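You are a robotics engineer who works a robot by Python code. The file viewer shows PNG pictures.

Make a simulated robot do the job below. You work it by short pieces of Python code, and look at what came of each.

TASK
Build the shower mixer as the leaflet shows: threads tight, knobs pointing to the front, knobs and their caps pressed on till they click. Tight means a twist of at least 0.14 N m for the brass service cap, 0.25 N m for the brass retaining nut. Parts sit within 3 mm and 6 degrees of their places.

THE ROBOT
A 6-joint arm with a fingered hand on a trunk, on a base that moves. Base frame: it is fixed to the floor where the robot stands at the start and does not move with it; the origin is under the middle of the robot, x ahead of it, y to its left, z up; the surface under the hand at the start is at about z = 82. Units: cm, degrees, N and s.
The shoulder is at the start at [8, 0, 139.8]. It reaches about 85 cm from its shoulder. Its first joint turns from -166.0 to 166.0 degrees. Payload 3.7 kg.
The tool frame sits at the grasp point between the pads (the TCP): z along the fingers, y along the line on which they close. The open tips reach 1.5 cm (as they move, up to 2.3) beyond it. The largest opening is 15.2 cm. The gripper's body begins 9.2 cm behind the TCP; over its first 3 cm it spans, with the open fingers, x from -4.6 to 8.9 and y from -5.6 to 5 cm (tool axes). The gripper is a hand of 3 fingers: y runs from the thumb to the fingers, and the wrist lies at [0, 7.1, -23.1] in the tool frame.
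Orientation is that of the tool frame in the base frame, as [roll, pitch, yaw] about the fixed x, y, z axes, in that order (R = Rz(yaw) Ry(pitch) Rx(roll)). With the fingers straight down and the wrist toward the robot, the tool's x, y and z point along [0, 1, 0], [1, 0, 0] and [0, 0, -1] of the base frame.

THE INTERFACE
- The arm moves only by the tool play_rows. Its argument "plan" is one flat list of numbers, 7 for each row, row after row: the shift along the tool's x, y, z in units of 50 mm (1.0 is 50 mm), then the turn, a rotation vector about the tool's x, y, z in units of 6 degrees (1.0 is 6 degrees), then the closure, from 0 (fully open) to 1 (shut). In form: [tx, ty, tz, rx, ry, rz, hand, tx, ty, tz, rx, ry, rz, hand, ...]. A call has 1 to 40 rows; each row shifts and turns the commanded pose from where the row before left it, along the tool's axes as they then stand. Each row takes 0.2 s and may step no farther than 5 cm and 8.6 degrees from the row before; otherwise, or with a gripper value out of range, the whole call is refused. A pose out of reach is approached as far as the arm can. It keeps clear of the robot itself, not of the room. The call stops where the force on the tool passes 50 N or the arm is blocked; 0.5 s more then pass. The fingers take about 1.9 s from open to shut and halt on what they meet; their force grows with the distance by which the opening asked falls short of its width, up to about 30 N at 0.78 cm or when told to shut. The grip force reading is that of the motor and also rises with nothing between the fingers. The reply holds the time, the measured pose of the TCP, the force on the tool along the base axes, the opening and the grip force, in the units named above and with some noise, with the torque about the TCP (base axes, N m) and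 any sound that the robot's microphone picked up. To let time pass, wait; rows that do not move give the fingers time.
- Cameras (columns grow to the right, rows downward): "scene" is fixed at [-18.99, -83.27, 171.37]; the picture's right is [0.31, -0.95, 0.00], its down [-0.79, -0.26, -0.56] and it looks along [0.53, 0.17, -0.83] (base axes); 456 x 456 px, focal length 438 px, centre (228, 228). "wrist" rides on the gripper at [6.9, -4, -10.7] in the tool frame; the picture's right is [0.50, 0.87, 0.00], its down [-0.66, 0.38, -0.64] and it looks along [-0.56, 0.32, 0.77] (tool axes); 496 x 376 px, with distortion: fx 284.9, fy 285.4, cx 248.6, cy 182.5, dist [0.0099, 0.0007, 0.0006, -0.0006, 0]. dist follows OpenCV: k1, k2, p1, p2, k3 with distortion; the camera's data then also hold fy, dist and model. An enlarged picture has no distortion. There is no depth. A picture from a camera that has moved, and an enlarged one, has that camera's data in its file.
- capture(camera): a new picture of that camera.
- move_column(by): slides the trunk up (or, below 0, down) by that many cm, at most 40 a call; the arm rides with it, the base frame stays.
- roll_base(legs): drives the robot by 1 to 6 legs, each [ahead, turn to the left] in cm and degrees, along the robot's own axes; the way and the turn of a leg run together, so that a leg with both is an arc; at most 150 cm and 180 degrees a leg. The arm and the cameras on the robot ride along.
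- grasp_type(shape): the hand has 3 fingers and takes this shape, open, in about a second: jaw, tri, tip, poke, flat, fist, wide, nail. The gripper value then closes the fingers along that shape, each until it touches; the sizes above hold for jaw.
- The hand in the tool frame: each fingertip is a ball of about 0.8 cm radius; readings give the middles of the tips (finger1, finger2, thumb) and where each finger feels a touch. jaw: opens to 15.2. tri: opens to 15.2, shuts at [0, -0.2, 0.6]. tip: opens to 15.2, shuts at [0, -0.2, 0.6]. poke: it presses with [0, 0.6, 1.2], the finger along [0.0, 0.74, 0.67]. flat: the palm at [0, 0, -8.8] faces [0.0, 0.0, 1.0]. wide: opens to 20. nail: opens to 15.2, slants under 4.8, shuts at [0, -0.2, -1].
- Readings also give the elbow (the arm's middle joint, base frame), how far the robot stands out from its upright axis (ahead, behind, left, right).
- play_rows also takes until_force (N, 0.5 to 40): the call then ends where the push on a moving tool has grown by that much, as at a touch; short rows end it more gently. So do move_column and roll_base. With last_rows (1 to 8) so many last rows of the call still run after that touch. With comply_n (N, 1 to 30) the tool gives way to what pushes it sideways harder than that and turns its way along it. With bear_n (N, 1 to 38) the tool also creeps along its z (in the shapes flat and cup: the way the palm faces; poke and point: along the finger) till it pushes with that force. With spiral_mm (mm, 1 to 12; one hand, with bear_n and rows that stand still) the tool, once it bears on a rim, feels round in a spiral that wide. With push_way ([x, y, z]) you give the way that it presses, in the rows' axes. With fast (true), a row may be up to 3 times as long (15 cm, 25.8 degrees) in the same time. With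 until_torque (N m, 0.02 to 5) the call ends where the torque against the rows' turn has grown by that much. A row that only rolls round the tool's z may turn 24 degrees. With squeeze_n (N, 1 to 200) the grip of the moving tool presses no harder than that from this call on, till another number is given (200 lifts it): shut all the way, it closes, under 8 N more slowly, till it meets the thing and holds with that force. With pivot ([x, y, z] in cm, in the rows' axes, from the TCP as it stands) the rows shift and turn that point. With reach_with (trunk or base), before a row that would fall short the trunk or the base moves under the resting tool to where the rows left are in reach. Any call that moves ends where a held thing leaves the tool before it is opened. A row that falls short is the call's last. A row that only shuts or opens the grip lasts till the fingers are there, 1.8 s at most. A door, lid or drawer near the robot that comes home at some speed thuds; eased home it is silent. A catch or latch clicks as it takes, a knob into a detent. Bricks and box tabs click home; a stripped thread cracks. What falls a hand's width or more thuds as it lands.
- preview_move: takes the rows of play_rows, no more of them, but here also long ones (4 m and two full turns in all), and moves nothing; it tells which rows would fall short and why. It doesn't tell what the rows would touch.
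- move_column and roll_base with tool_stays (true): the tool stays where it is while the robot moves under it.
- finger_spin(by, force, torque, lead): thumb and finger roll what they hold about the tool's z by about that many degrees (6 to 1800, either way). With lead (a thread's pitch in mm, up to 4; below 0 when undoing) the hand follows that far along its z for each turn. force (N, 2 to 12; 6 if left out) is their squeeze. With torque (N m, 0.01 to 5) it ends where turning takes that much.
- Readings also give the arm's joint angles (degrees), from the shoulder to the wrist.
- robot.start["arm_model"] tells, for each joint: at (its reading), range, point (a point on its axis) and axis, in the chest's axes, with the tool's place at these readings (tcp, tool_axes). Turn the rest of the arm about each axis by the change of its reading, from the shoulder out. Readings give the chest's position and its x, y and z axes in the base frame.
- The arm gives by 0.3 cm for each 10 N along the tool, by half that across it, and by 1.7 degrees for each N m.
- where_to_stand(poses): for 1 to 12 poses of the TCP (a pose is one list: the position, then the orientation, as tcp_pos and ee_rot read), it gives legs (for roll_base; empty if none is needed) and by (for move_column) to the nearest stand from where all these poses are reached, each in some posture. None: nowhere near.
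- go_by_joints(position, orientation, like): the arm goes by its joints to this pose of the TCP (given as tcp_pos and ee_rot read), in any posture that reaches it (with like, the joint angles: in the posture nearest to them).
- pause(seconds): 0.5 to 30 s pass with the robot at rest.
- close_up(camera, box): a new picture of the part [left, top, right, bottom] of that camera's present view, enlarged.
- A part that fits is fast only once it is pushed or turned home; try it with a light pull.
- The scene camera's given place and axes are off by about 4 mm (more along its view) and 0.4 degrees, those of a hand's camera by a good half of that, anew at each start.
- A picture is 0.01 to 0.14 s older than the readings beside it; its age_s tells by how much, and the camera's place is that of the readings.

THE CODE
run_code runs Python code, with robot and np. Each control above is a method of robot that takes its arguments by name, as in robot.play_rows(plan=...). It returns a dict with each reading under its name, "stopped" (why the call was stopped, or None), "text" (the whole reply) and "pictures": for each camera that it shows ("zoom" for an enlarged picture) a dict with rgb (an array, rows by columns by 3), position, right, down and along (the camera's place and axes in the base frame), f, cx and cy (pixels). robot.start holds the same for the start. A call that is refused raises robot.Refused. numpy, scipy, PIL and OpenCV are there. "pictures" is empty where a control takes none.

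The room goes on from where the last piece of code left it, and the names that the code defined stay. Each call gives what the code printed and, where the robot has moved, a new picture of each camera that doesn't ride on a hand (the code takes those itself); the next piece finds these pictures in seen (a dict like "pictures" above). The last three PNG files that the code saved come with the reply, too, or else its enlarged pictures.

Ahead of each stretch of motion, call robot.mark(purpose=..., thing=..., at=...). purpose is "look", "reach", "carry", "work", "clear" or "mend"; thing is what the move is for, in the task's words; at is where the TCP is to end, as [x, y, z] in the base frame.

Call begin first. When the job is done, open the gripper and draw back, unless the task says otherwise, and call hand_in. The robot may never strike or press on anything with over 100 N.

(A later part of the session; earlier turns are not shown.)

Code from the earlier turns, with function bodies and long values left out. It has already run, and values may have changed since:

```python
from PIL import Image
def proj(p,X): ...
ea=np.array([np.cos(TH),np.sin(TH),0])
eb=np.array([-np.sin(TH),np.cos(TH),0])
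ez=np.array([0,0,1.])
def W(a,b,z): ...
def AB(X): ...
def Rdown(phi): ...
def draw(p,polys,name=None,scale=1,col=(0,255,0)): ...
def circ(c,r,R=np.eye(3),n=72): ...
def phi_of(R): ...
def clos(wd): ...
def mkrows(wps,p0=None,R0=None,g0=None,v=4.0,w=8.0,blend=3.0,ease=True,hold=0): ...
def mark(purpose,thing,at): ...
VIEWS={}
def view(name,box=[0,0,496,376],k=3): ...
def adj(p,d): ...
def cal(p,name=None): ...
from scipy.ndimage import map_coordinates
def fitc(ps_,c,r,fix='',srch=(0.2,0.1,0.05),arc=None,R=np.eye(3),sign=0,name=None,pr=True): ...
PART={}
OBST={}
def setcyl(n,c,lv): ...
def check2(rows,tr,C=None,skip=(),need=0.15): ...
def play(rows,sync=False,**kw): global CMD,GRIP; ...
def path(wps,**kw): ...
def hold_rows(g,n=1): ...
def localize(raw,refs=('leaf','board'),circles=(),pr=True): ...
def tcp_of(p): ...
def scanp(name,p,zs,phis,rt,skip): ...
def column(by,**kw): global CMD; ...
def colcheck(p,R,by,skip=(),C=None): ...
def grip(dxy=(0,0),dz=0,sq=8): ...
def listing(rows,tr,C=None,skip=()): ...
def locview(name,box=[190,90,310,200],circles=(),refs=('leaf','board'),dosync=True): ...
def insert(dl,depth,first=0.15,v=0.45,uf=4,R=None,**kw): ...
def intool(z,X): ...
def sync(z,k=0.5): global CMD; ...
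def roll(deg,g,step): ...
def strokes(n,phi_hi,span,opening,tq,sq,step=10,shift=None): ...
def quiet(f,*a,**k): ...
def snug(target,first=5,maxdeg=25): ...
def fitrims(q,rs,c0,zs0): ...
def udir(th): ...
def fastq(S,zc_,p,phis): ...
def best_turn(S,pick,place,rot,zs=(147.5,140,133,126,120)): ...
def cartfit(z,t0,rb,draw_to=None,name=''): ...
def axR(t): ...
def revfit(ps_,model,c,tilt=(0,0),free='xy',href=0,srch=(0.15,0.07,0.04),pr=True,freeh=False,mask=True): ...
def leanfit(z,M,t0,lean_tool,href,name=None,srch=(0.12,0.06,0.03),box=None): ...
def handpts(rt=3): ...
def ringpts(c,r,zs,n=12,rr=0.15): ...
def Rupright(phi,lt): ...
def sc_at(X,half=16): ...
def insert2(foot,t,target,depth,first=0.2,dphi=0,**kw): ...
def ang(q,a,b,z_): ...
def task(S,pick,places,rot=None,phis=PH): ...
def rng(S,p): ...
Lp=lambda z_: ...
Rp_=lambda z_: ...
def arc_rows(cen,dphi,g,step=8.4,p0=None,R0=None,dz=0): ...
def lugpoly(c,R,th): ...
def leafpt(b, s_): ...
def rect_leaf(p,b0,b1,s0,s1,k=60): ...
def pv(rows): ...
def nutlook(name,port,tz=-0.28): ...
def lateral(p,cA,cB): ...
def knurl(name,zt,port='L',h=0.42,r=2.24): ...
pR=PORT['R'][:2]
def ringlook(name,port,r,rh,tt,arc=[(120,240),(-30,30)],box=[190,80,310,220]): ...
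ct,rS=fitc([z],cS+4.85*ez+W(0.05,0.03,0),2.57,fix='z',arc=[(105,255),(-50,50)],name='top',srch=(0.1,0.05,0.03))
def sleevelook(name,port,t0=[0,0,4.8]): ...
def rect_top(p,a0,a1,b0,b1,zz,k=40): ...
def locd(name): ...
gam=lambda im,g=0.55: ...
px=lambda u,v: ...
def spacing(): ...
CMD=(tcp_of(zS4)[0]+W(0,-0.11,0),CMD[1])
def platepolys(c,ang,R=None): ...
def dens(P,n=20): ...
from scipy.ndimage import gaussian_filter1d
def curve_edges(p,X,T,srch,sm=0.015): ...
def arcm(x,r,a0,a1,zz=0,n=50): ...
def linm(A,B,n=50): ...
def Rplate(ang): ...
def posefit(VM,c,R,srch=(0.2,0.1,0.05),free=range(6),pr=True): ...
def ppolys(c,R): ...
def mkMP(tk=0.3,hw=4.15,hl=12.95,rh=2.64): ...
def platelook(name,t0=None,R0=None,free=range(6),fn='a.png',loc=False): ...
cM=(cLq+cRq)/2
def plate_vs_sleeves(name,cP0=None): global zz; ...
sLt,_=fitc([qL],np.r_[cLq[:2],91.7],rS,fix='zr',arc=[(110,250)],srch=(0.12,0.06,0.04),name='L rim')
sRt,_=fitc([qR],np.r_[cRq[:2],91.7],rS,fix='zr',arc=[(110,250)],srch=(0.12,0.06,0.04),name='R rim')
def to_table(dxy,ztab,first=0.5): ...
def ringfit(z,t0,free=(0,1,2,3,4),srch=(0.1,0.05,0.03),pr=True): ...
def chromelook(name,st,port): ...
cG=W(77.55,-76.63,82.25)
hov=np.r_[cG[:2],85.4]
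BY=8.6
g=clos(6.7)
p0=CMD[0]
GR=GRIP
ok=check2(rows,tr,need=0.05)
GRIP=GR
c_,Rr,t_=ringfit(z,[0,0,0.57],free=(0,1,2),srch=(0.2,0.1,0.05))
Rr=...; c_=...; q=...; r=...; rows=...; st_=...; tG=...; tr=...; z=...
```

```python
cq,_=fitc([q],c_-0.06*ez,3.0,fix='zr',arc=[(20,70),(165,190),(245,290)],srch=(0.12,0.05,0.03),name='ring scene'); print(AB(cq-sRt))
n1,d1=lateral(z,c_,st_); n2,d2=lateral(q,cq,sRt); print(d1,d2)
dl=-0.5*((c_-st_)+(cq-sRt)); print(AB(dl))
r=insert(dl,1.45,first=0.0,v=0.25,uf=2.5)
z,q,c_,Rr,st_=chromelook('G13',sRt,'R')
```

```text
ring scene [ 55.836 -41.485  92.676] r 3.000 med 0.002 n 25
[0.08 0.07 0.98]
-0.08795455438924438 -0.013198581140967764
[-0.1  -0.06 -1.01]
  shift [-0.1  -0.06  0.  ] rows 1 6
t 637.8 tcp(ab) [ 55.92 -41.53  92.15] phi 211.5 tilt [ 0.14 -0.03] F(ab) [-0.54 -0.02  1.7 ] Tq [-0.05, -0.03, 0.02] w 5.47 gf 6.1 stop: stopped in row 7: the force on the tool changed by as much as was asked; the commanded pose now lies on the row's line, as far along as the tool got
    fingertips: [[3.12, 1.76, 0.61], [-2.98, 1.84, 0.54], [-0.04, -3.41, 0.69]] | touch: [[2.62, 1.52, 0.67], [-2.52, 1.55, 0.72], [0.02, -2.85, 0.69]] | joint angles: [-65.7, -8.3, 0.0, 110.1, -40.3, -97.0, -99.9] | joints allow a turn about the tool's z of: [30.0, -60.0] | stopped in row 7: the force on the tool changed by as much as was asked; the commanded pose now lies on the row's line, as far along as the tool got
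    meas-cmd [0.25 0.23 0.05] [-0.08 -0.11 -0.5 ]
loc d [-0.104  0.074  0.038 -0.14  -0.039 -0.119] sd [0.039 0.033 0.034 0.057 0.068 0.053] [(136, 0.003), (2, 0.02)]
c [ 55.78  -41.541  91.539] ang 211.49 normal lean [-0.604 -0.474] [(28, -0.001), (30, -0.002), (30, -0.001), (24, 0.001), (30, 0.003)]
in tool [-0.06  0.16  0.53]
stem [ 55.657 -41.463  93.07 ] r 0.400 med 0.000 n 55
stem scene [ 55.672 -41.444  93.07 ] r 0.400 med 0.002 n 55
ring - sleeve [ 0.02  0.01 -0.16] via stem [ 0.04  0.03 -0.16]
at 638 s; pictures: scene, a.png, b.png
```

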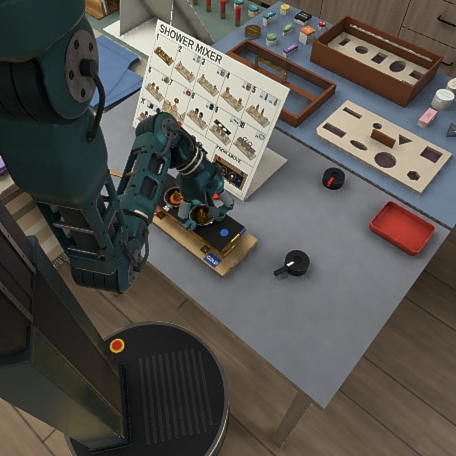

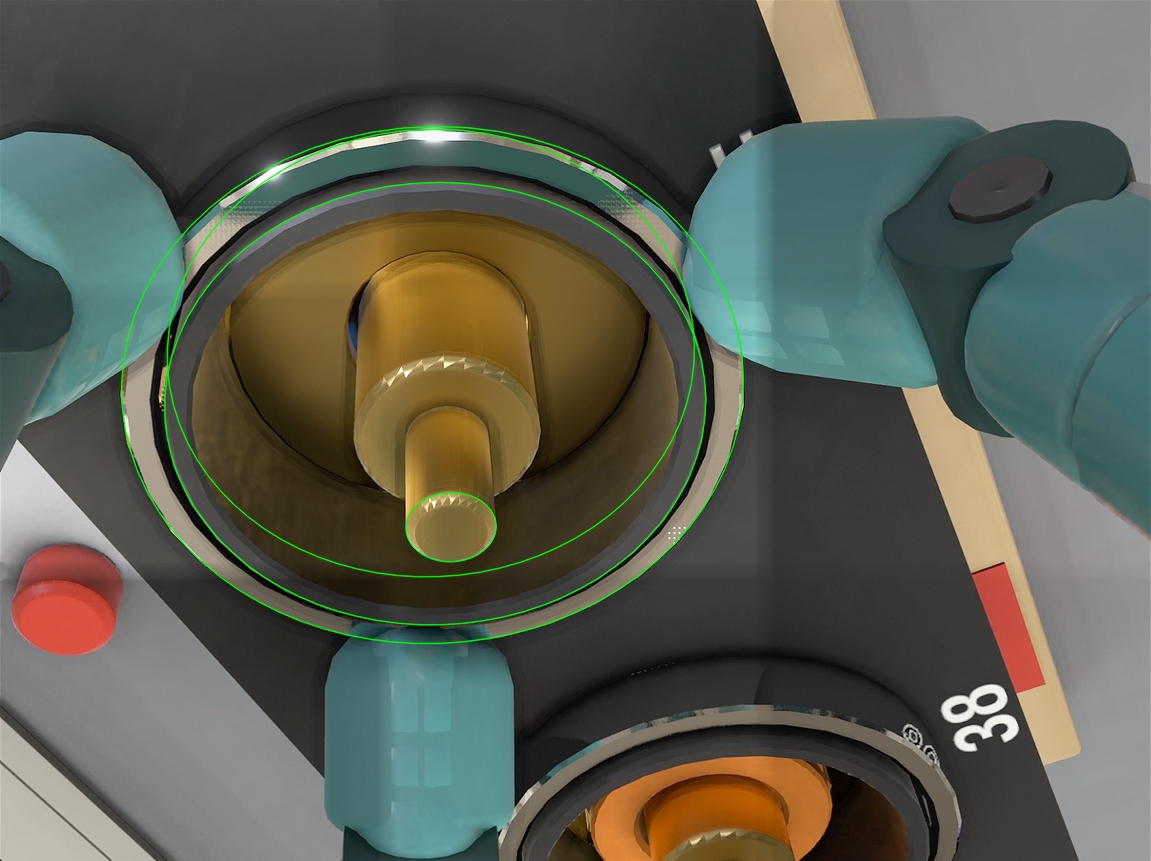

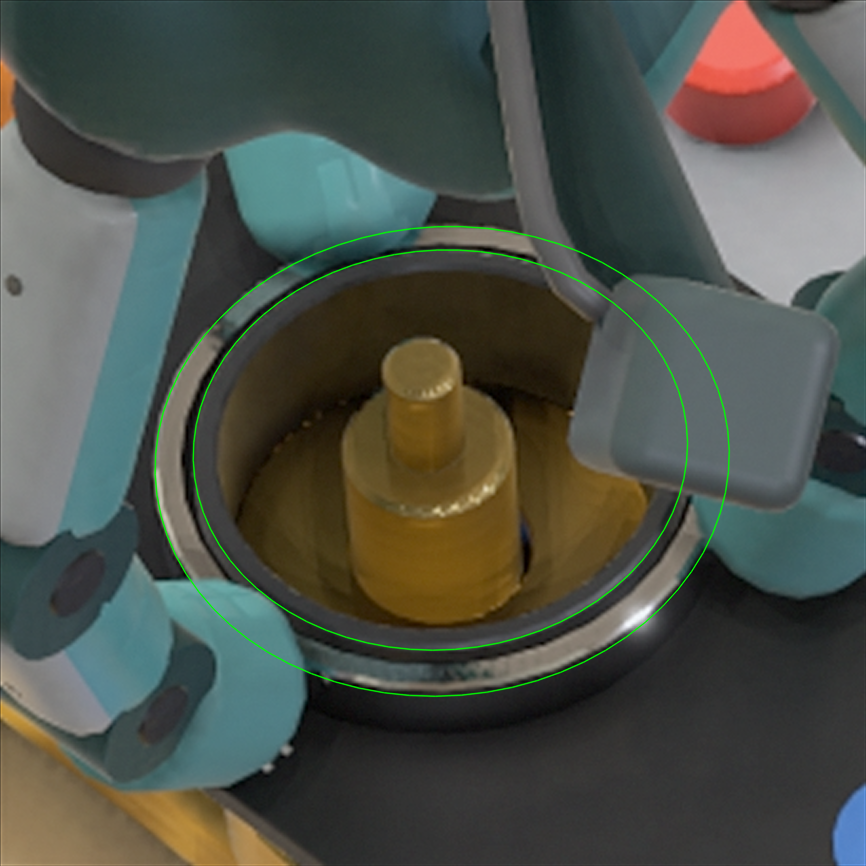

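```python
zG13=z
HELD=None; HP=None
setcyl('chR',np.r_[sRt[:2],90.65],[(0.95,3.02)])
ims=[]
for n in ('knobW','knobR'):
    c=PART[n]['c']*[1,1,0]+ez*82.25; q=sc_at(c+1.5*ez+(W(-1,0.4,0) if n=='knobW' else 0),22 if n=='knobW' else 16); PART[n]['q']=q
    g_=dict(q); g_['rgb']=gam(q['rgb'],0.5); ims.append(draw(g_,[circ(c+2.65*ez,2.78),circ(c,2.78)],None,1.7))
Image.fromarray(np.hstack(ims)).save('a.png')
scanp('knobW',PART['knobW']['c']*[1,1,0]+ez*84.5,[147.6],[220,226,232,238],4.1,('knobW','lever'))
scanp('knobR',PART['knobR']['c']*[1,1,0]+ez*84.5,[128,124,120],[230,238,246,252],4.1,('knobR',))
scanp('knobR up',PART['knobR']['c']*[1,1,0]+ez*(87.2+147.6-124),[147.6],[230,238,246,252],4.1,('knobR',))
```

```text
knobW 147.6  | 220: m33 q4=81 ez114 0.8 f1tip-table | 226: m24 q4=82 ez114 0.8 f1tip-table | 232: m14 q4=82 ez114 0.8 f1tip-table | 238: m4 q4=82 ez114 0.8 f1tip-table
knobR 128  | 230: m35 q4=37 ez111 0.8 f1tip-table | 238: m25 q4=42 ez110 0.8 f1tip-table | 246: m14 q4=44 ez109 0.8 f1tip-table | 252: m6 q4=46 ez109 0.8 f1tip-table
knobR 124  | 230: m31 q4=47 ez106 0.8 f1tip-table | 238: m22 q4=50 ez106 0.8 f1tip-table | 246: m12 q4=52 ez105 0.8 f1tip-table | 252: m5 q4=54 ez105 0.8 f1tip-table
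knobR 120  | 230: m28 q4=53 ez103 0.8 f1tip-table | 238: m19 q4=56 ez102 0.8 f1tip-table | 246: m10 q4=58 ez102 0.8 f1tip-table | 252: m4 q4=59 ez102 0.8 f1tip-table
knobR up 147.6  | 230: m29 q4=51 ez130 10.3 f2tip-leaflet | 238: m20 q4=54 ez130 9.8 f2tip-leaflet | 246: m11 q4=56 ez129 9.5 f2tip-leaflet | 252: m4 q4=57 ez129 9.2 f2tip-leaflet
at 638 s; pictures: a.png
```

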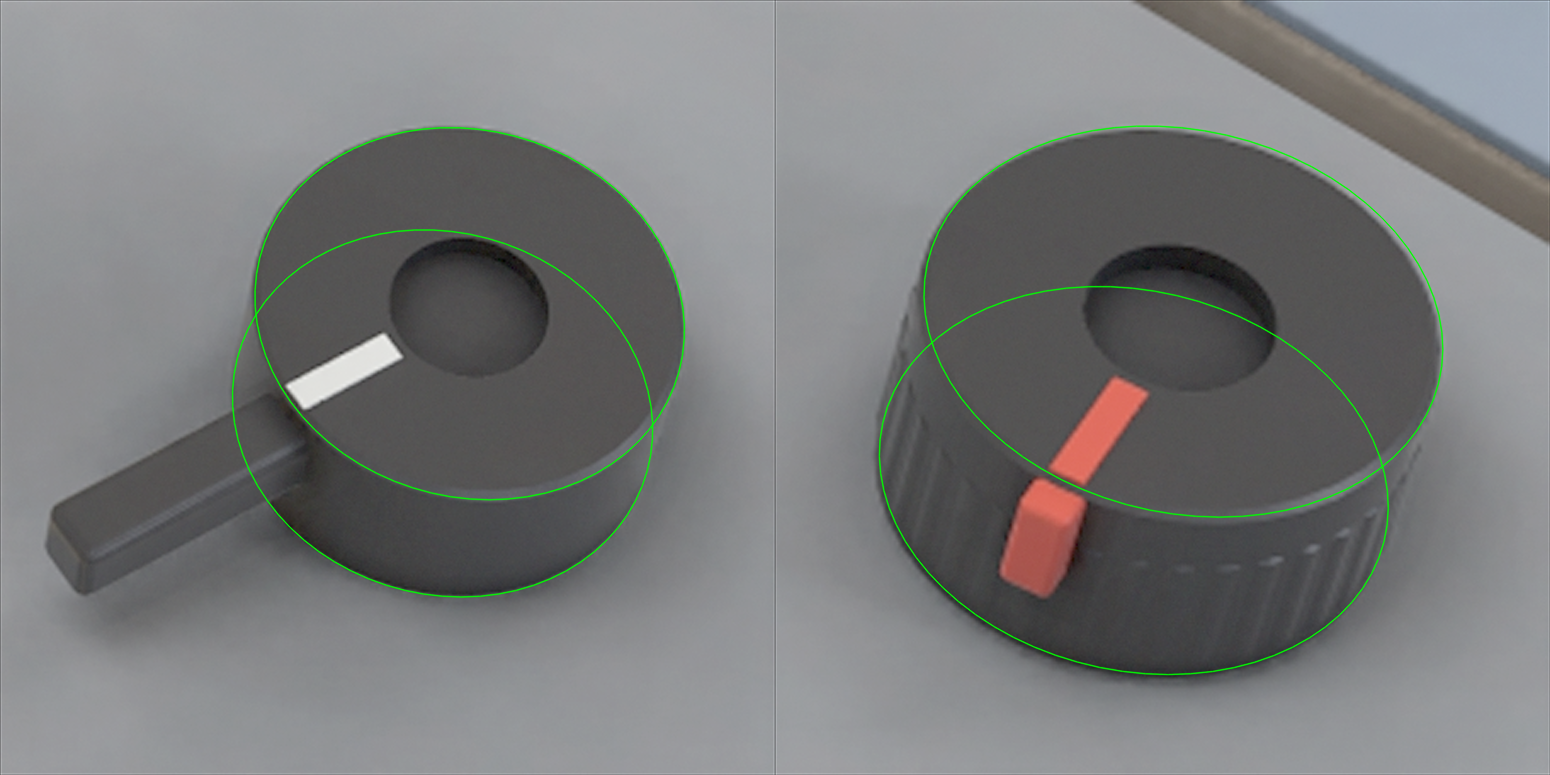

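```python
sync(zG13)
cK=PART['knobW']['c']*[1,1,0]+ez*82.25; hov=np.r_[cK[:2],87.1]
OBST['lever']=[('cyl',AB(cK)[:2]+d*np.array([np.cos(np.radians(161.3)),np.sin(np.radians(161.3))]),0.6,84.7) for d in np.arange(3,6.1,0.5)]
g=clos(6.6); p0=CMD[0]
rows,tr=mkrows([(p0+3.6*ez,Rdown(213),g),(W(59.5,-51,95.3),Rdown(221),None),(hov+W(-0.5,1.2,3.5),Rdown(228),clos(6.8)),(hov+1.0*ez,None,None),(hov,None,None)],CMD[0],CMD[1],g,blend=2.5)
GR=GRIP; GRIP=g; ok=check2(rows,tr,need=0.05); GRIP=GR
def markang(z,c,col,rr=(1.2,2.6)):
    # direction of the painted mark on the knob's top
    R_=np.linspace(*rr,15); an=np.arange(0,360,0.25)
    X=c+R_[:,None,None]*(np.cos(np.radians(an))[None,:,None]*ea+np.sin(np.radians(an))[None,:,None]*eb); uv=proj(z,X.reshape(-1,3))
    im=z['rgb'].astype(float); ch=im.min(2) if col=='w' else im[...,0]-im[...,1:].max(2)
    v=map_coordinates(ch,[uv[:,1],uv[:,0]],order=1).reshape(len(R_),-1); out=[]
    k0=gaussian_filter1d(v.mean(0),12,mode='wrap').argmax()
    for i,r_ in enumerate(R_):
        idx=(k0+np.arange(-70,71))%len(an); w=v[i,idx]; m=w>(w.max()+np.percentile(w,15))/2
        out.append((r_,an[k0]+0.25*np.arange(-70,71)[m].mean()))
    o=np.array(out); P=np.c_[o[:,0]*np.cos(np.radians(o[:,1])),o[:,0]*np.sin(np.radians(o[:,1]))]
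    u=np.linalg.svd(P-P.mean(0))[2][0]; u*=np.sign(u@P.mean(0))
    print('  mark: polar %.1f, line %.1f'%(o[:,1].mean(),np.degrees(np.arctan2(u[1],u[0]))%360)); return o[:,1].mean()
if ok:
    mark('clear','chrome ring',p0+3.6*ez)
    r=play(hold_rows(g))
    mark('reach','lever knob',np.r_[cK[:2],84.5])
    r=play(rows)
    z=cal(view('w1',[170,50,350,210],k=5))
    ct,rK=fitc([z],cK+2.62*ez,2.78,fix='z',arc=[(100,260)],srch=(0.3,0.1,0.04),name='top')
    ch,rh=fitc([z],ct,1.03,fix='z',srch=(0.1,0.05,0.03),name='recess')
    print(intool(z,ct),intool(z,ch)); markang(z,ch,'w')
    g_=dict(z); g_['rgb']=gam(z['rgb'],0.6); draw(g_,[circ(ct,rK),circ(ch,rh),circ(np.r_[ct[:2],82.25],2.8)],'a.png',0.9)
    draw(sc_at(np.r_[cM[:2],90.6],40),[],'c.png',1.3)
```

```text
sync by [-0.11 -0.18 -0.08] [ 0.06 -0.18 -0.01]
  rows 10 joint margin (14.9, array([ -64.,   -8.,    0.,  117.,  -40., -100., -108.])) clear (0.65, 'f2tip-chR') elbow z 113 | every row is in reach
t 639.3 tcp(ab) [ 55.94 -41.52  92.13] phi 211.5 tilt [ 0.14 -0.03] F(ab) [1.13 0.16 0.4 ] Tq [0.01, 0.0, 0.02] w 6.63 gf 0.0 stop: None
    mean force: [-0.17, -0.12, 1.31] | fingertips: [[3.74, 2.06, 0.58], [-3.59, 2.09, 0.61], [-0.06, -3.97, 0.63]] | touch: [-, [-3.6, 2.22, 1.53], -] | joint angles: [-65.6, -8.2, 0.0, 110.0, -40.2, -96.9, -99.9] | joints allow a turn about the tool's z of: [30.0, -60.0]
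    meas-cmd [0.13 0.19 0.06] [-0.03  0.09  0.  ]
t 641.9 tcp(ab) [ 64.17 -63.13  87.31] phi 228.1 tilt [-0.21 -0.08] F(ab) [ 0.47  0.42 -0.3 ] Tq [-0.03, -0.01, -0.02] w 6.78 gf 0.0 stop: None
    fingertips: [[3.74, 2.06, 0.58], [-3.71, 2.15, 0.56], [0.01, -4.16, 0.58]] | joint angles: [-16.6, 2.0, 0.0, 88.8, -16.9, -54.1, -153.6] | joints allow a turn about the tool's z of: [130.0, -10.0]
    meas-cmd [0.11 0.1  0.21] [0.01 0.22 0.1 ]
top [ 64.    -63.248  84.87 ] r 2.797 med 0.003 n 40
recess [ 64.009 -63.164  84.87 ] r 1.043 med 0.001 n 90
[0.13 0.11 2.36] [0.06 0.16 2.36]
  mark: polar 160.4, line 161.1
at 642 s; pictures: scene, a.png, c.png
```

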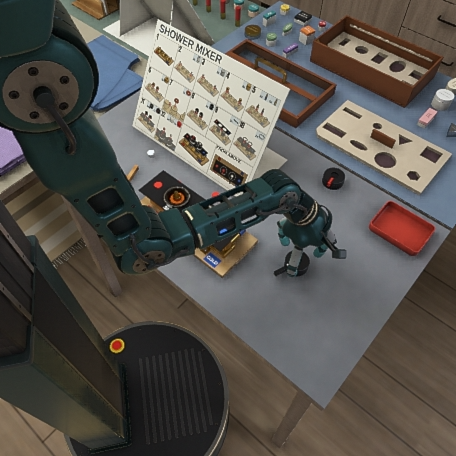

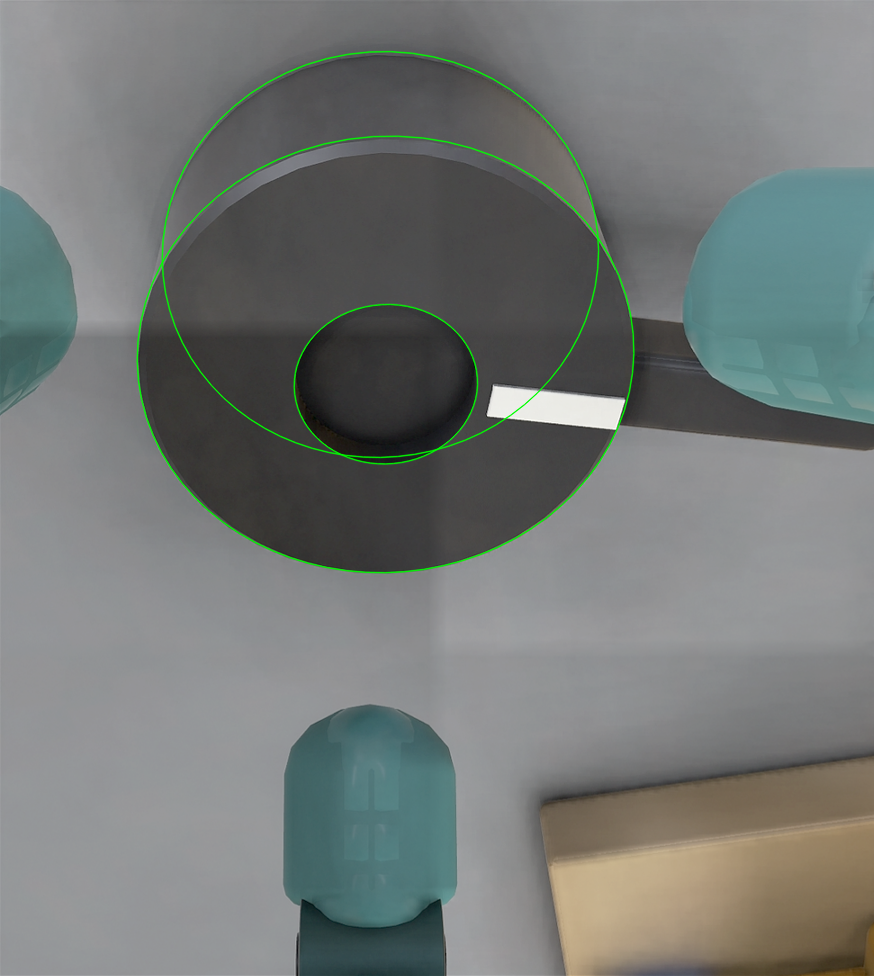

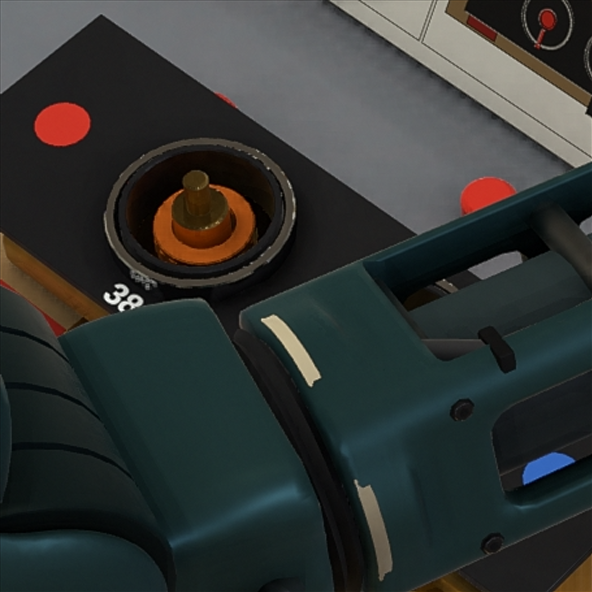

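```python
def knobfit(z,t0,free=(0,1,2),srch=(0.15,0.07,0.04),Rk=None,extra=(),pr=True):
    p_,R_=tcp_of(z); Rr=R_@np.diag([1,-1,-1.]) if Rk is None else Rk
    M=[arcm(0,1.04,0,360,0,70),arcm(0,2.8,115,185,-0.12,40),arcm(0,2.8,235,305,-0.12,40),arcm(0,2.8,-5,65,-2.6,40)]
    c,R=posefit([(z,M)]+list(extra),p_+R_@np.array(t0,float),Rr,srch=srch,free=free,pr=pr); return c,R,R_.T@(c-p_)
def kpolys(c,R): return [circ(c-R[:,2]*h,r_,R) for h,r_ in ((0,1.04),(0.12,2.8),(2.6,2.8))]
c_,Rk,t_=knobfit(z,[0.08,0.15,2.33]); print(t_)
dl=CMD[1]@np.r_[t_[:2]*0.8-[0,0.03],0]
rows,tr=path([(CMD[0]+dl-0.7*ez,None,None),(CMD[0]+dl-(t_[2]+0.58)*ez,None,None)],v=1.2,blend=0.3)
if check2(rows,tr,skip=('knobW',)):
    r=play(rows,until_force=4)
    z=cal(view('w2',[160,60,350,240],k=4)); c_,Rk,t_=knobfit(z,[0,0,-0.58],srch=(0.3,0.12,0.05)); print(t_)
    g_=dict(z); g_['rgb']=gam(z['rgb'],0.6); draw(g_,kpolys(c_,Rk),'a.png',0.8)
```

```text
c [ 64.005 -63.242  84.984] ang 228.28 normal lean [0.29  0.116] [(70, -0.005), (40, -0.0), (40, -0.005), (39, 0.003)]
[0.12 0.11 2.25]
  rows 4 joint margin (18.6, array([ -16.,    2.,    0.,   88.,  -17.,  -53., -153.])) clear (0.62, 'f1tip-table') elbow z 114 | every row is in reach
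t 643.6 tcp(ab) [ 64.12 -63.16  84.39] phi 228.1 tilt [-0.21 -0.08] F(ab) [0.59 0.15 0.7 ] Tq [-0.01, -0.04, -0.03] w 6.78 gf 0.0 stop: None
    fingertips: [[3.74, 2.06, 0.58], [-3.71, 2.15, 0.56], [0.01, -4.16, 0.58]] | joint angles: [-16.5, 2.6, 0.0, 81.8, -18.4, -48.0, -151.2] | joints allow a turn about the tool's z of: [330.0, -10.0]
    meas-cmd [0.17 0.1  0.12] [0.01 0.22 0.1 ]
c [ 63.962 -63.224  84.998] ang 228.18 normal lean [0.272 0.241] [(70, -0.006), (40, -0.002), (37, -0.005), (40, 0.004)]
[ 0.03  0.09 -0.57]
at 644 s; pictures: scene, a.png
```

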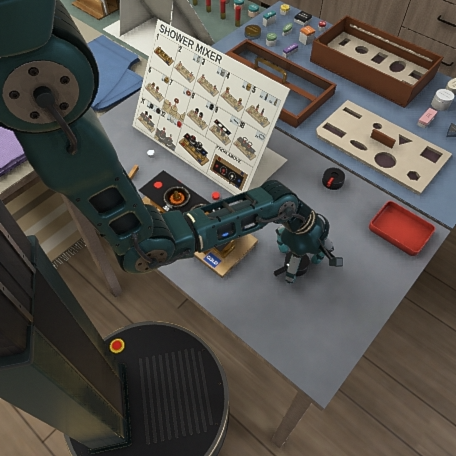

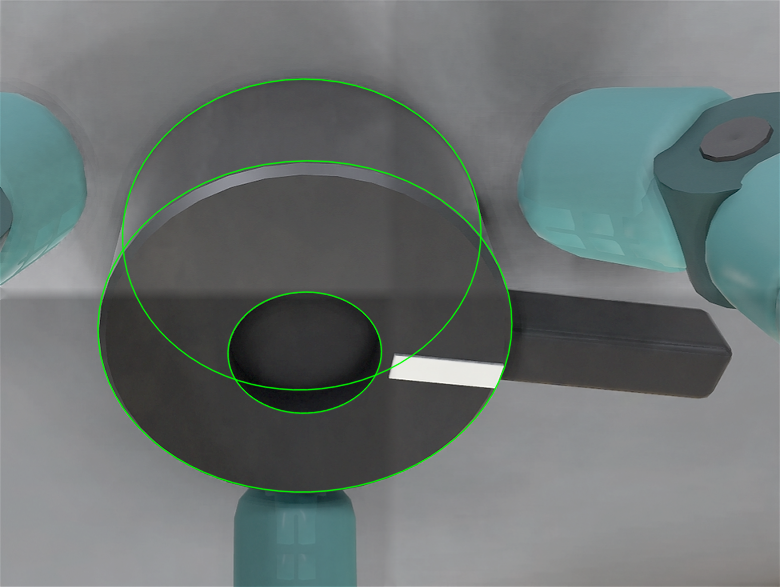

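```python
r=grip(dxy=(0.03,0.04),dz=0,sq=18); r=play(hold_rows(1.0,1))
z=cal(view('w3',[160,60,350,240],k=5)); c_,Rk,tK=knobfit(z,[-0.03,0.06,-0.57],free=(0,1,2,3,4),srch=(0.15,0.07,0.04)); print(tK)
aK=markang(z,c_,'w'); relK=aK-phi_of(tcp_of(z)[1]); print(relK)
g_=dict(z); g_['rgb']=gam(z['rgb'],0.6); draw(g_,kpolys(c_,Rk),'a.png',0.8)
```

```text
t 644.9 tcp(ab) [ 64.18 -63.21  84.4 ] phi 228.1 tilt [-0.21 -0.08] F(ab) [-0.43 -0.51  0.1 ] Tq [0.01, 0.02, 0.0] w 5.09 gf 18.1 stop: None
    mean force: [-0.22, 0.06, 0.06] | fingertips: [[2.94, 1.69, 0.53], [-2.77, 1.66, 0.47], [-0.01, -3.24, 0.6]] | touch: [[2.4, 1.38, 0.58], [-2.4, 1.33, 0.45], [0.14, -2.62, 0.59]] | joint angles: [-16.5, 2.6, 0.0, 81.7, -18.4, -47.9, -151.2] | joints allow a turn about the tool's z of: [330.0, -10.0]
    meas-cmd [0.22 0.05 0.13] [0.01 0.22 0.1 ]
    tips (array([0.09, 0.05, 0.53]), np.float64(3.2872698647037364))
t 645.2 tcp(ab) [ 64.17 -63.22  84.4 ] phi 228.1 tilt [-0.21 -0.08] F(ab) [-0.71  0.13  0.4 ] Tq [0.02, 0.02, -0.02] w 5.08 gf 17.4 stop: None
    mean force: [0.07, 0.22, -0.12] | fingertips: [[2.94, 1.69, 0.53], [-2.77, 1.66, 0.47], [-0.01, -3.24, 0.6]] | touch: [[2.53, 1.35, 0.6], [-2.43, 1.32, 0.46], [0.15, -2.7, 0.61]] | joint angles: [-16.5, 2.6, 0.0, 81.7, -18.4, -47.9, -151.2] | joints allow a turn about the tool's z of: [330.0, -10.0]
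    meas-cmd [0.22 0.04 0.13] [0.01 0.22 0.1 ]
c [ 63.869 -63.175  85.034] ang 228.18 normal lean [0.216 0.359] [(70, -0.003), (40, -0.002), (39, 0.001), (40, 0.002)]
[ 0.06  0.16 -0.65]
  mark: polar 159.5, line 160.1
-68.64892596699414
at 645 s; pictures: scene, a.png
```

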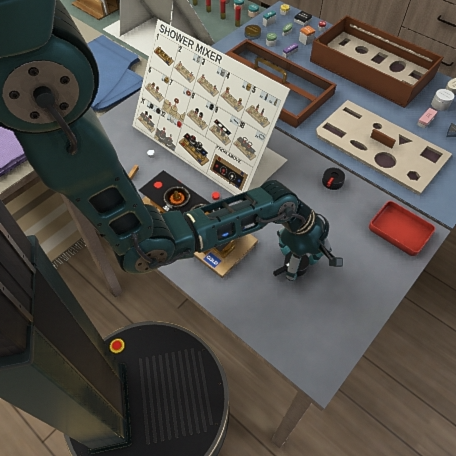

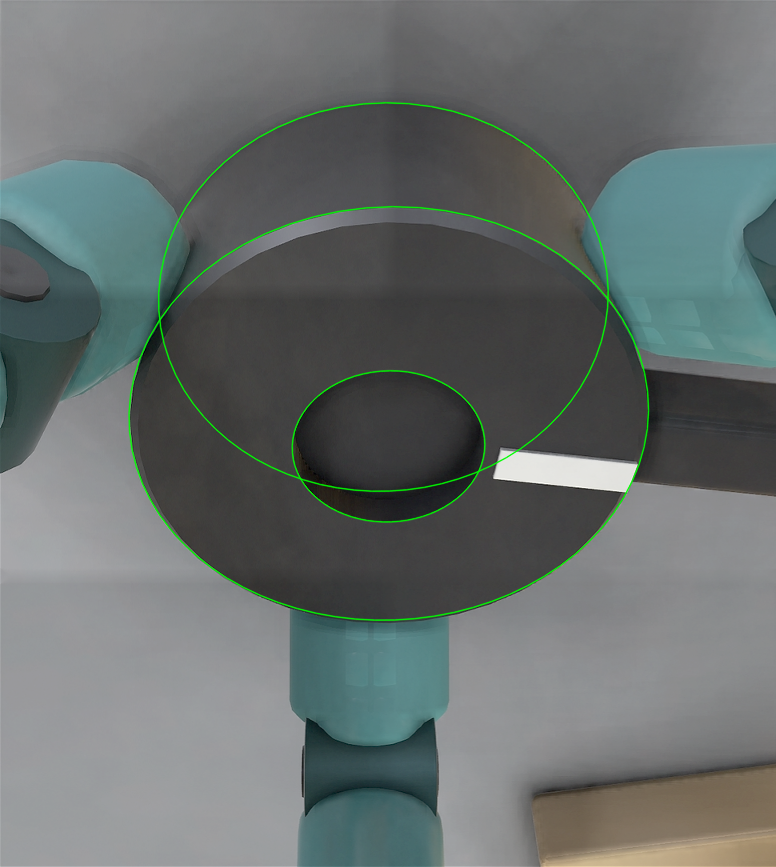

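```python
OBST.pop('knobW',None); OBST.pop('lever',None); HELD=3.3
P1,r1=ringpts([0.06,0.16],2.8,[2.07,0.7],n=16); lv=np.array([[d*np.cos(np.radians(68.2)),d*np.sin(np.radians(68.2)),0.3] for d in np.arange(3,6.1,0.5)])
HP=(np.vstack([P1,[[0,0,1.92],[1.3,0,1.92],[-1.3,0,1.92],[0,1.3,1.92],[0,-1.3,1.92]],lv]),np.r_[r1,[0.15]*5,[0.65]*len(lv)])
stR=W(55.67,-41.455,93.07); stL=W(55.685,-33.51,93.07)
Re=Rdown(248.2); pe=np.r_[(stR-Re@np.r_[tK[:2],0])[:2],95.6]+W(-0.15,-0.08,0)
wps=[(CMD[0]+2*ez,None,None),(W(63,-56,93.5),Rdown(235),None),(W(57.5,-45,96.6),Rdown(246),None),(pe+0.8*ez,Re,None),(pe,None,None)]
rows,tr=path(wps,blend=1.8)
listing(rows,tr,skip=('table',)); ok=check2(rows,tr,skip=('table',),need=0.3)
```

```text
[ 63.95 -63.26  85.38] 228 m 20 [  84.  -50. -152.] (5.84, 'f2tip-board')
[ 63.75 -61.68  87.85] 230 m 19 [  92.  -55. -153.] (5.81, 'f2tip-board')
[ 63.42 -59.18  90.33] 232 m 18 [ 100.  -61. -154.] (4.71, 'f2tip-plateOn')
[ 63.06 -56.68  92.77] 234 m 19 [ 107.  -67. -153.] (3.64, 'f2tip-plateOn')
[ 61.89 -53.79  94.12] 237 m 20 [ 112.  -70. -152.] (1.7, 'held-plateOn')
[ 60.36 -50.72  94.99] 240 m 22 [ 117.  -73. -150.] (2.27, 'held-plateOn')
[ 58.83 -47.66  95.85] 243 m 25 [ 121.  -76. -147.] (2.43, 'held-chR')
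[ 57.28 -44.58  96.51] 246 m 23 [ 124.  -79. -143.] (1.47, 'held-blue')
[ 55.84 -41.81  96.41] 248 m 22 [ 125.  -81. -138.] (1.34, 'held-blue')
[ 55.7  -41.54  95.6 ] 248 m 24 [ 123.  -80. -136.] (0.53, 'held-blue')
  rows 10 joint margin (18.4, array([ -22.,   -2.,    0.,  100.,  -17.,  -61., -154.])) clear (0.53, 'held-blue') elbow z 113 | every row is in reach
at 645 s; pictures: scene
```

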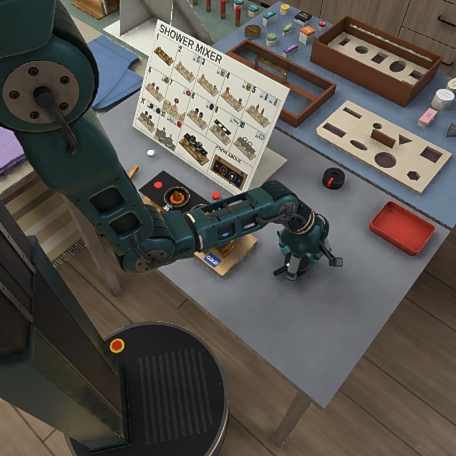

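```python
pe=np.r_[(stR-Re@np.r_[tK[:2],0])[:2],95.55]
wps=[(CMD[0]+2*ez,None,None),(W(63,-56.5,94),Rdown(235),None),(W(57.5,-45,96.6),Rdown(246),None),(pe+0.8*ez,Re,None),(pe,None,None)]
rows,tr=path(wps,blend=1.8)
def knoblook(name,st,port,col):
    global tK
    z,f=locview(name,[160,40,350,240],dosync=False)
    c_,Rk,tK=knobfit(z,tK,free=(0,1,2,3,4),srch=(0.1,0.05,0.03)); print(' in tool',tK)
    a_=markang(z,c_,col); q=sc_at(np.r_[st[:2],93.5]+W(-0.7,0.5,0),26)
    s_={'L':sLt,'R':sRt}[port]
    ex=[circ(s_,rS),circ(np.r_[s_[:2],91.5],3.0)]
    g_=dict(z); g_['rgb']=gam(z['rgb'],0.6); draw(g_,kpolys(c_,Rk)+ex,'a.png',0.65)
    g_=dict(q); g_['rgb']=gam(q['rgb'],0.6); draw(g_,kpolys(c_,Rk)+ex[1:],'b.png',1.9)
    foot=c_-Rk[:,2]*2.7; print(' foot - stem top',AB(foot-st),'top z %.2f'%c_[2]); return z,q,c_,Rk,foot,a_
if check2(rows,tr,skip=('table',),need=0.3):
    mark('carry','lever knob',np.r_[pR,93.8])
    r=play(rows)
    z,q,c_,Rk,foot,aK=knoblook('W4',stR,'R','w')
```

```text
rows 10 joint margin (17.4, array([ -26.,   -3.,    0.,  108.,  -17.,  -68., -155.])) clear (0.48, 'held-blue') elbow z 113 | every row is in reach
t 647.7 tcp(ab) [ 56.16 -41.29  95.63] phi 248.2 tilt [-0.24 -0.33] F(ab) [-0.35  0.06 -0.4 ] Tq [0.0, -0.02, 0.02] w 5.08 gf 17.8 stop: None
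    fingertips: [[2.94, 1.69, 0.53], [-2.77, 1.66, 0.47], [-0.01, -3.24, 0.6]] | touch: [[2.4, 1.4, 0.58], [-2.39, 1.27, 0.49], [0.18, -2.63, 0.64]] | joint angles: [-62.0, -13.7, 0.0, 122.7, -28.4, -80.5, -136.1] | joints allow a turn about the tool's z of: [50.0, -30.0]
    meas-cmd [0.32 0.17 0.08] [-0.21  0.35 -0.  ]
loc d [-0.08  -0.007  0.032  0.076 -0.08   0.007] sd [0.087 0.065 0.06  0.084 0.146 0.133] [(42, 0.003)]
c [ 55.846 -41.394  96.347] ang 248.25 normal lean [0.13  0.337] [(70, -0.003), (31, 0.002), (30, 0.001), (40, 0.002)]
 in tool [ 0.06  0.15 -0.67]
  mark: polar 179.6, line 179.9
 foot - stem top [0.17 0.05 0.58] top z 96.35
at 648 s; pictures: scene, a.png, b.png
```

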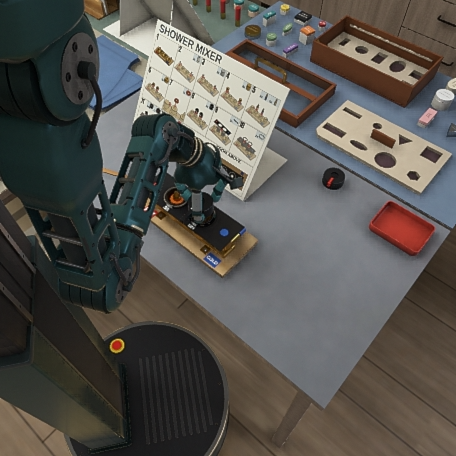

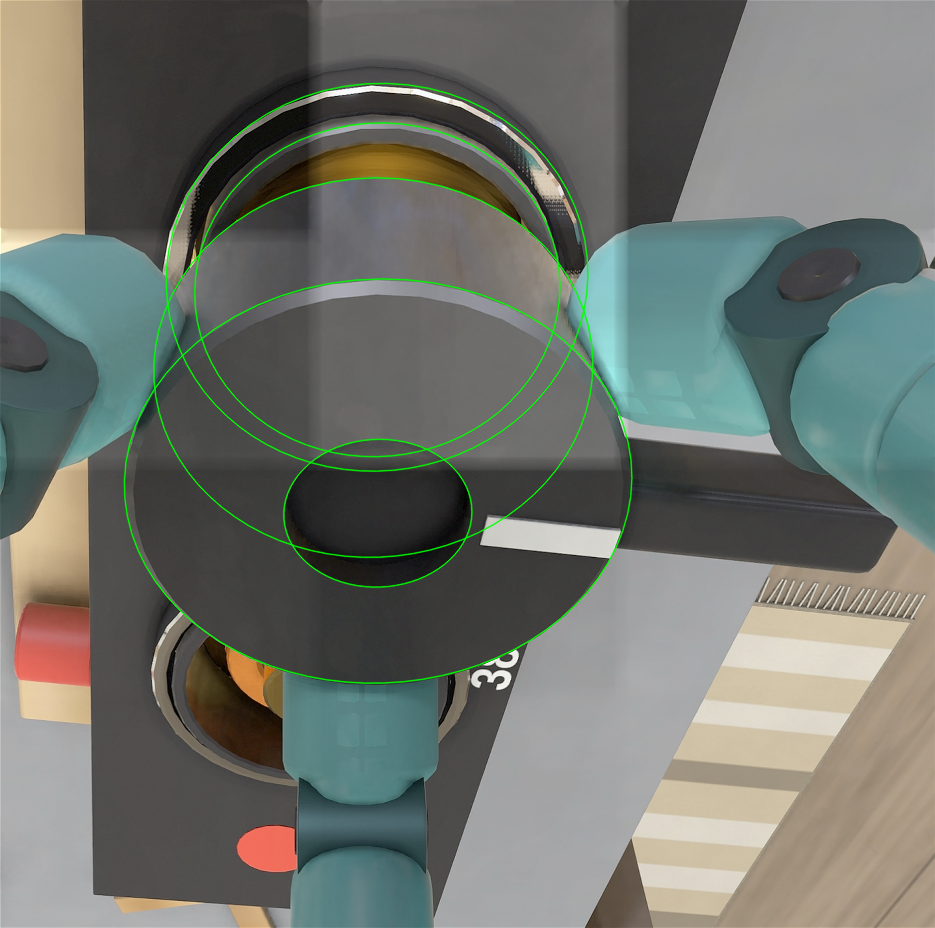

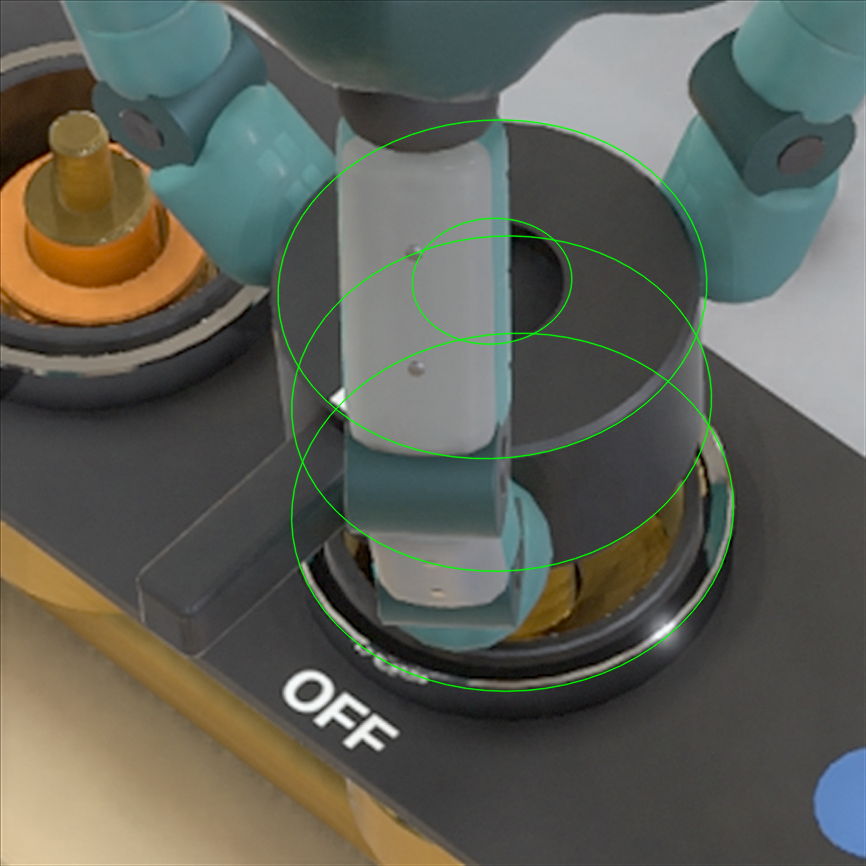

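```python
def knob_offset(z,q,c_,Rk,st,s_):
    cw,_=fitc([z],s_,rS,fix='zr',arc=[(-50,50)],srch=(0.12,0.05,0.03),name='sleeve rim (wrist)')
    foot=c_-Rk[:,2]*2.7; fw=foot+(s_-cw)
    cam=Rk.T@(q['position']-c_); a0=np.degrees(np.arctan2(cam[1],cam[0]))
    Mq_=[arcm(0,2.8,a0+90,a0+175,-0.12,50),arcm(0,2.8,a0+235,a0+275,-0.12,25),arcm(0,1.04,a0+60,a0+170,0,30)]
    cq,_=posefit([(q,Mq_)],c_,Rk,srch=(0.18,0.08,0.04),free=[0,1]); fq=cq-Rk[:,2]*2.7
    n1,d1=lateral(z,fw,st); n2,d2=lateral(q,fq,st); x=np.linalg.solve(np.array([n1,n2]),[d1,d2])
    print(' wrist',AB(fw-st)[:2],'scene',AB(fq-st)[:2],'laterals',AB(np.r_[x,0])[:2])
    g_=dict(q); g_['rgb']=gam(q['rgb'],0.6); draw(g_,kpolys(cq,Rk),'b.png',1.9)
    return fw-st,fq-st,np.r_[x,0]
o1,o2,o3=knob_offset(z,q,c_,Rk,stR,sRt)
```

```text
sleeve rim (wrist) [ 55.668 -41.555  91.7  ] r 2.577 med 0.009 n 23
c [ 55.754 -41.344  96.347] ang 248.25 normal lean [0.13  0.337] [(41, 0.0), (25, -0.0), (26, -0.001)]
 wrist [0.26 0.05] scene [0.08 0.1 ] laterals [0.22 0.25]
at 648 s; pictures: b.png
```

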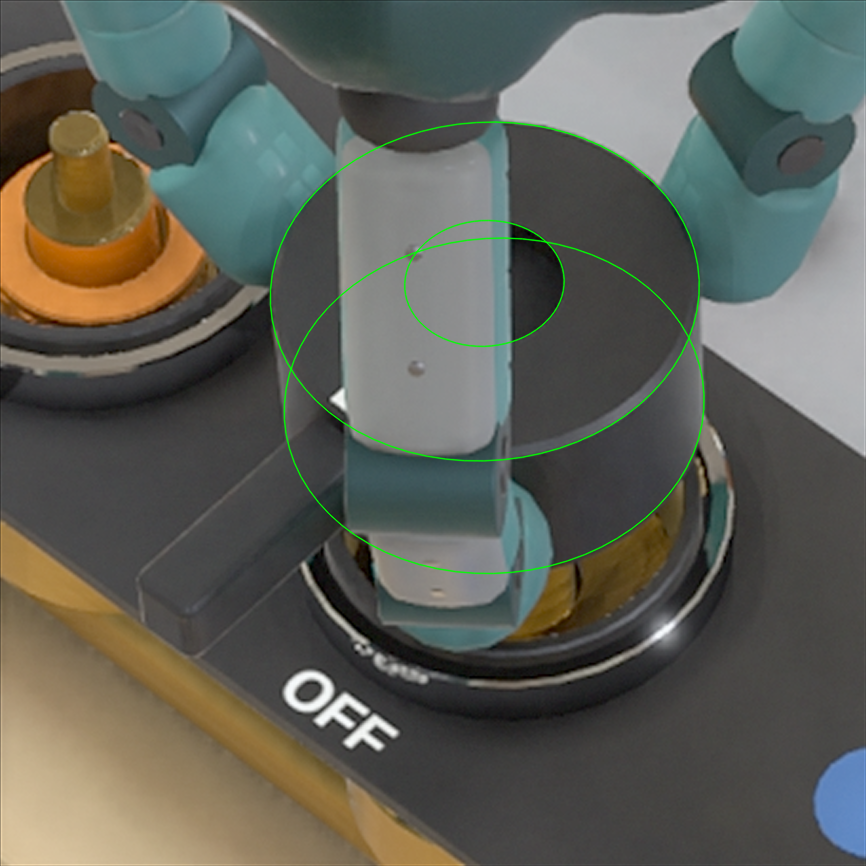

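```python
def plate_scene():
    qb=sc_at(W(55.8,-47.5,90.6),30)
    Mb=[arcm(-10.5,0.9,0,360),linm([-12.5,-4.2,0],[-8.5,-4.2,0]),linm([-12.5,4.2,-0.33],[-6,4.2,-0.33]),linm([-12.97,-3.8,0],[-12.97,3.8,0])]
    return qb,Mb
qb,Mb=plate_scene()
cPn,RPn=posefit([(qb,Mb[:1])],W(55.817,-37.6,90.63),Rplate(90.3),srch=(0.15,0.07,0.04),free=[0,1])
qR=sc_at(np.r_[pR,91.5],20)
rgR,_=fitc([qR],np.r_[sRt[:2],91.5],3.0,fix='zr',arc=[(-10,110)],srch=(0.12,0.06,0.04),name='R ring (scene)')
slq,_=fitc([qR],sRt,2.35,fix='zr',arc=[(10,80)],srch=(0.1,0.06,0.04),name='R sleeve inner (scene)')
f=adj(cal(VIEWS['W4f']),localize(VIEWS['W4f'],refs=('leaf','board')))
dotw,_=fitc([z],W(55.76,-27.08,90.63),0.9,fix='zr',arc=[(-120,60)],srch=(0.2,0.1,0.05),name='red dot (wrist)')
rgw,_=fitc([z],rgR,3.0,fix='zr',arc=[(-75,65)],srch=(0.12,0.06,0.04),name='R ring (wrist)')
slw,_=fitc([z],sRt,2.33,fix='zr',arc=[(-30,40)],srch=(0.1,0.06,0.04),name='R sleeve inner (wrist)')
cw,Rw=posefit([(z,[linm([-8,-4.2,0],[-3,-4.2,0]),linm([3,-4.2,0],[12,-4.2,0]),linm([-8,4.2,0],[-6,4.2,0]),linm([3,4.2,0],[8,4.2,0]),linm([12.97,-4,0],[12.97,-1,0]),arcm(10.5,0.9,180,360)])],W(55.817,-37.6,90.63),Rplate(90.3),free=[0,1,2,5])
g_=dict(z); g_['rgb']=gam(z['rgb'],0.6); draw(g_,[circ(rgw,3.0),circ(slw,2.33),circ(dotw,0.9)]+ppolys(cw,Rw)[:1],'a.png',0.9)
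g_=dict(qR); g_['rgb']=gam(qR['rgb'],0.6); draw(g_,[circ(rgR,3.0),circ(slq,2.35),circ(np.r_[stR[:2],90.6],0.9)],'b.png',2)
```

```text
c [ 55.853 -37.595  90.63 ] ang 90.30 normal lean [0. 0.] [(50, 0.001)]
R ring (scene) [ 55.799 -41.513  91.5  ] r 3.000 med 0.004 n 30
R sleeve inner (scene) [ 55.783 -41.499  91.7  ] r 2.350 med 0.004 n 17
loc d [-0.08  -0.007  0.032  0.076 -0.08   0.007] sd [0.087 0.065 0.06  0.084 0.146 0.133] [(42, 0.003)]
red dot (wrist) [ 55.687 -26.985  90.63 ] r 0.900 med 0.002 n 26
R ring (wrist) [ 55.771 -41.437  91.5  ] r 3.000 med 0.006 n 31
R sleeve inner (wrist) [ 55.744 -41.537  91.7  ] r 2.330 med 0.003 n 16
c [ 55.794 -37.566  90.651] ang 90.51 normal lean [0. 0.] [(31, 0.002), (46, -0.001), (50, -0.002), (49, 0.002), (50, -0.003), (50, -0.009)]
at 648 s; pictures: a.png, b.png
```

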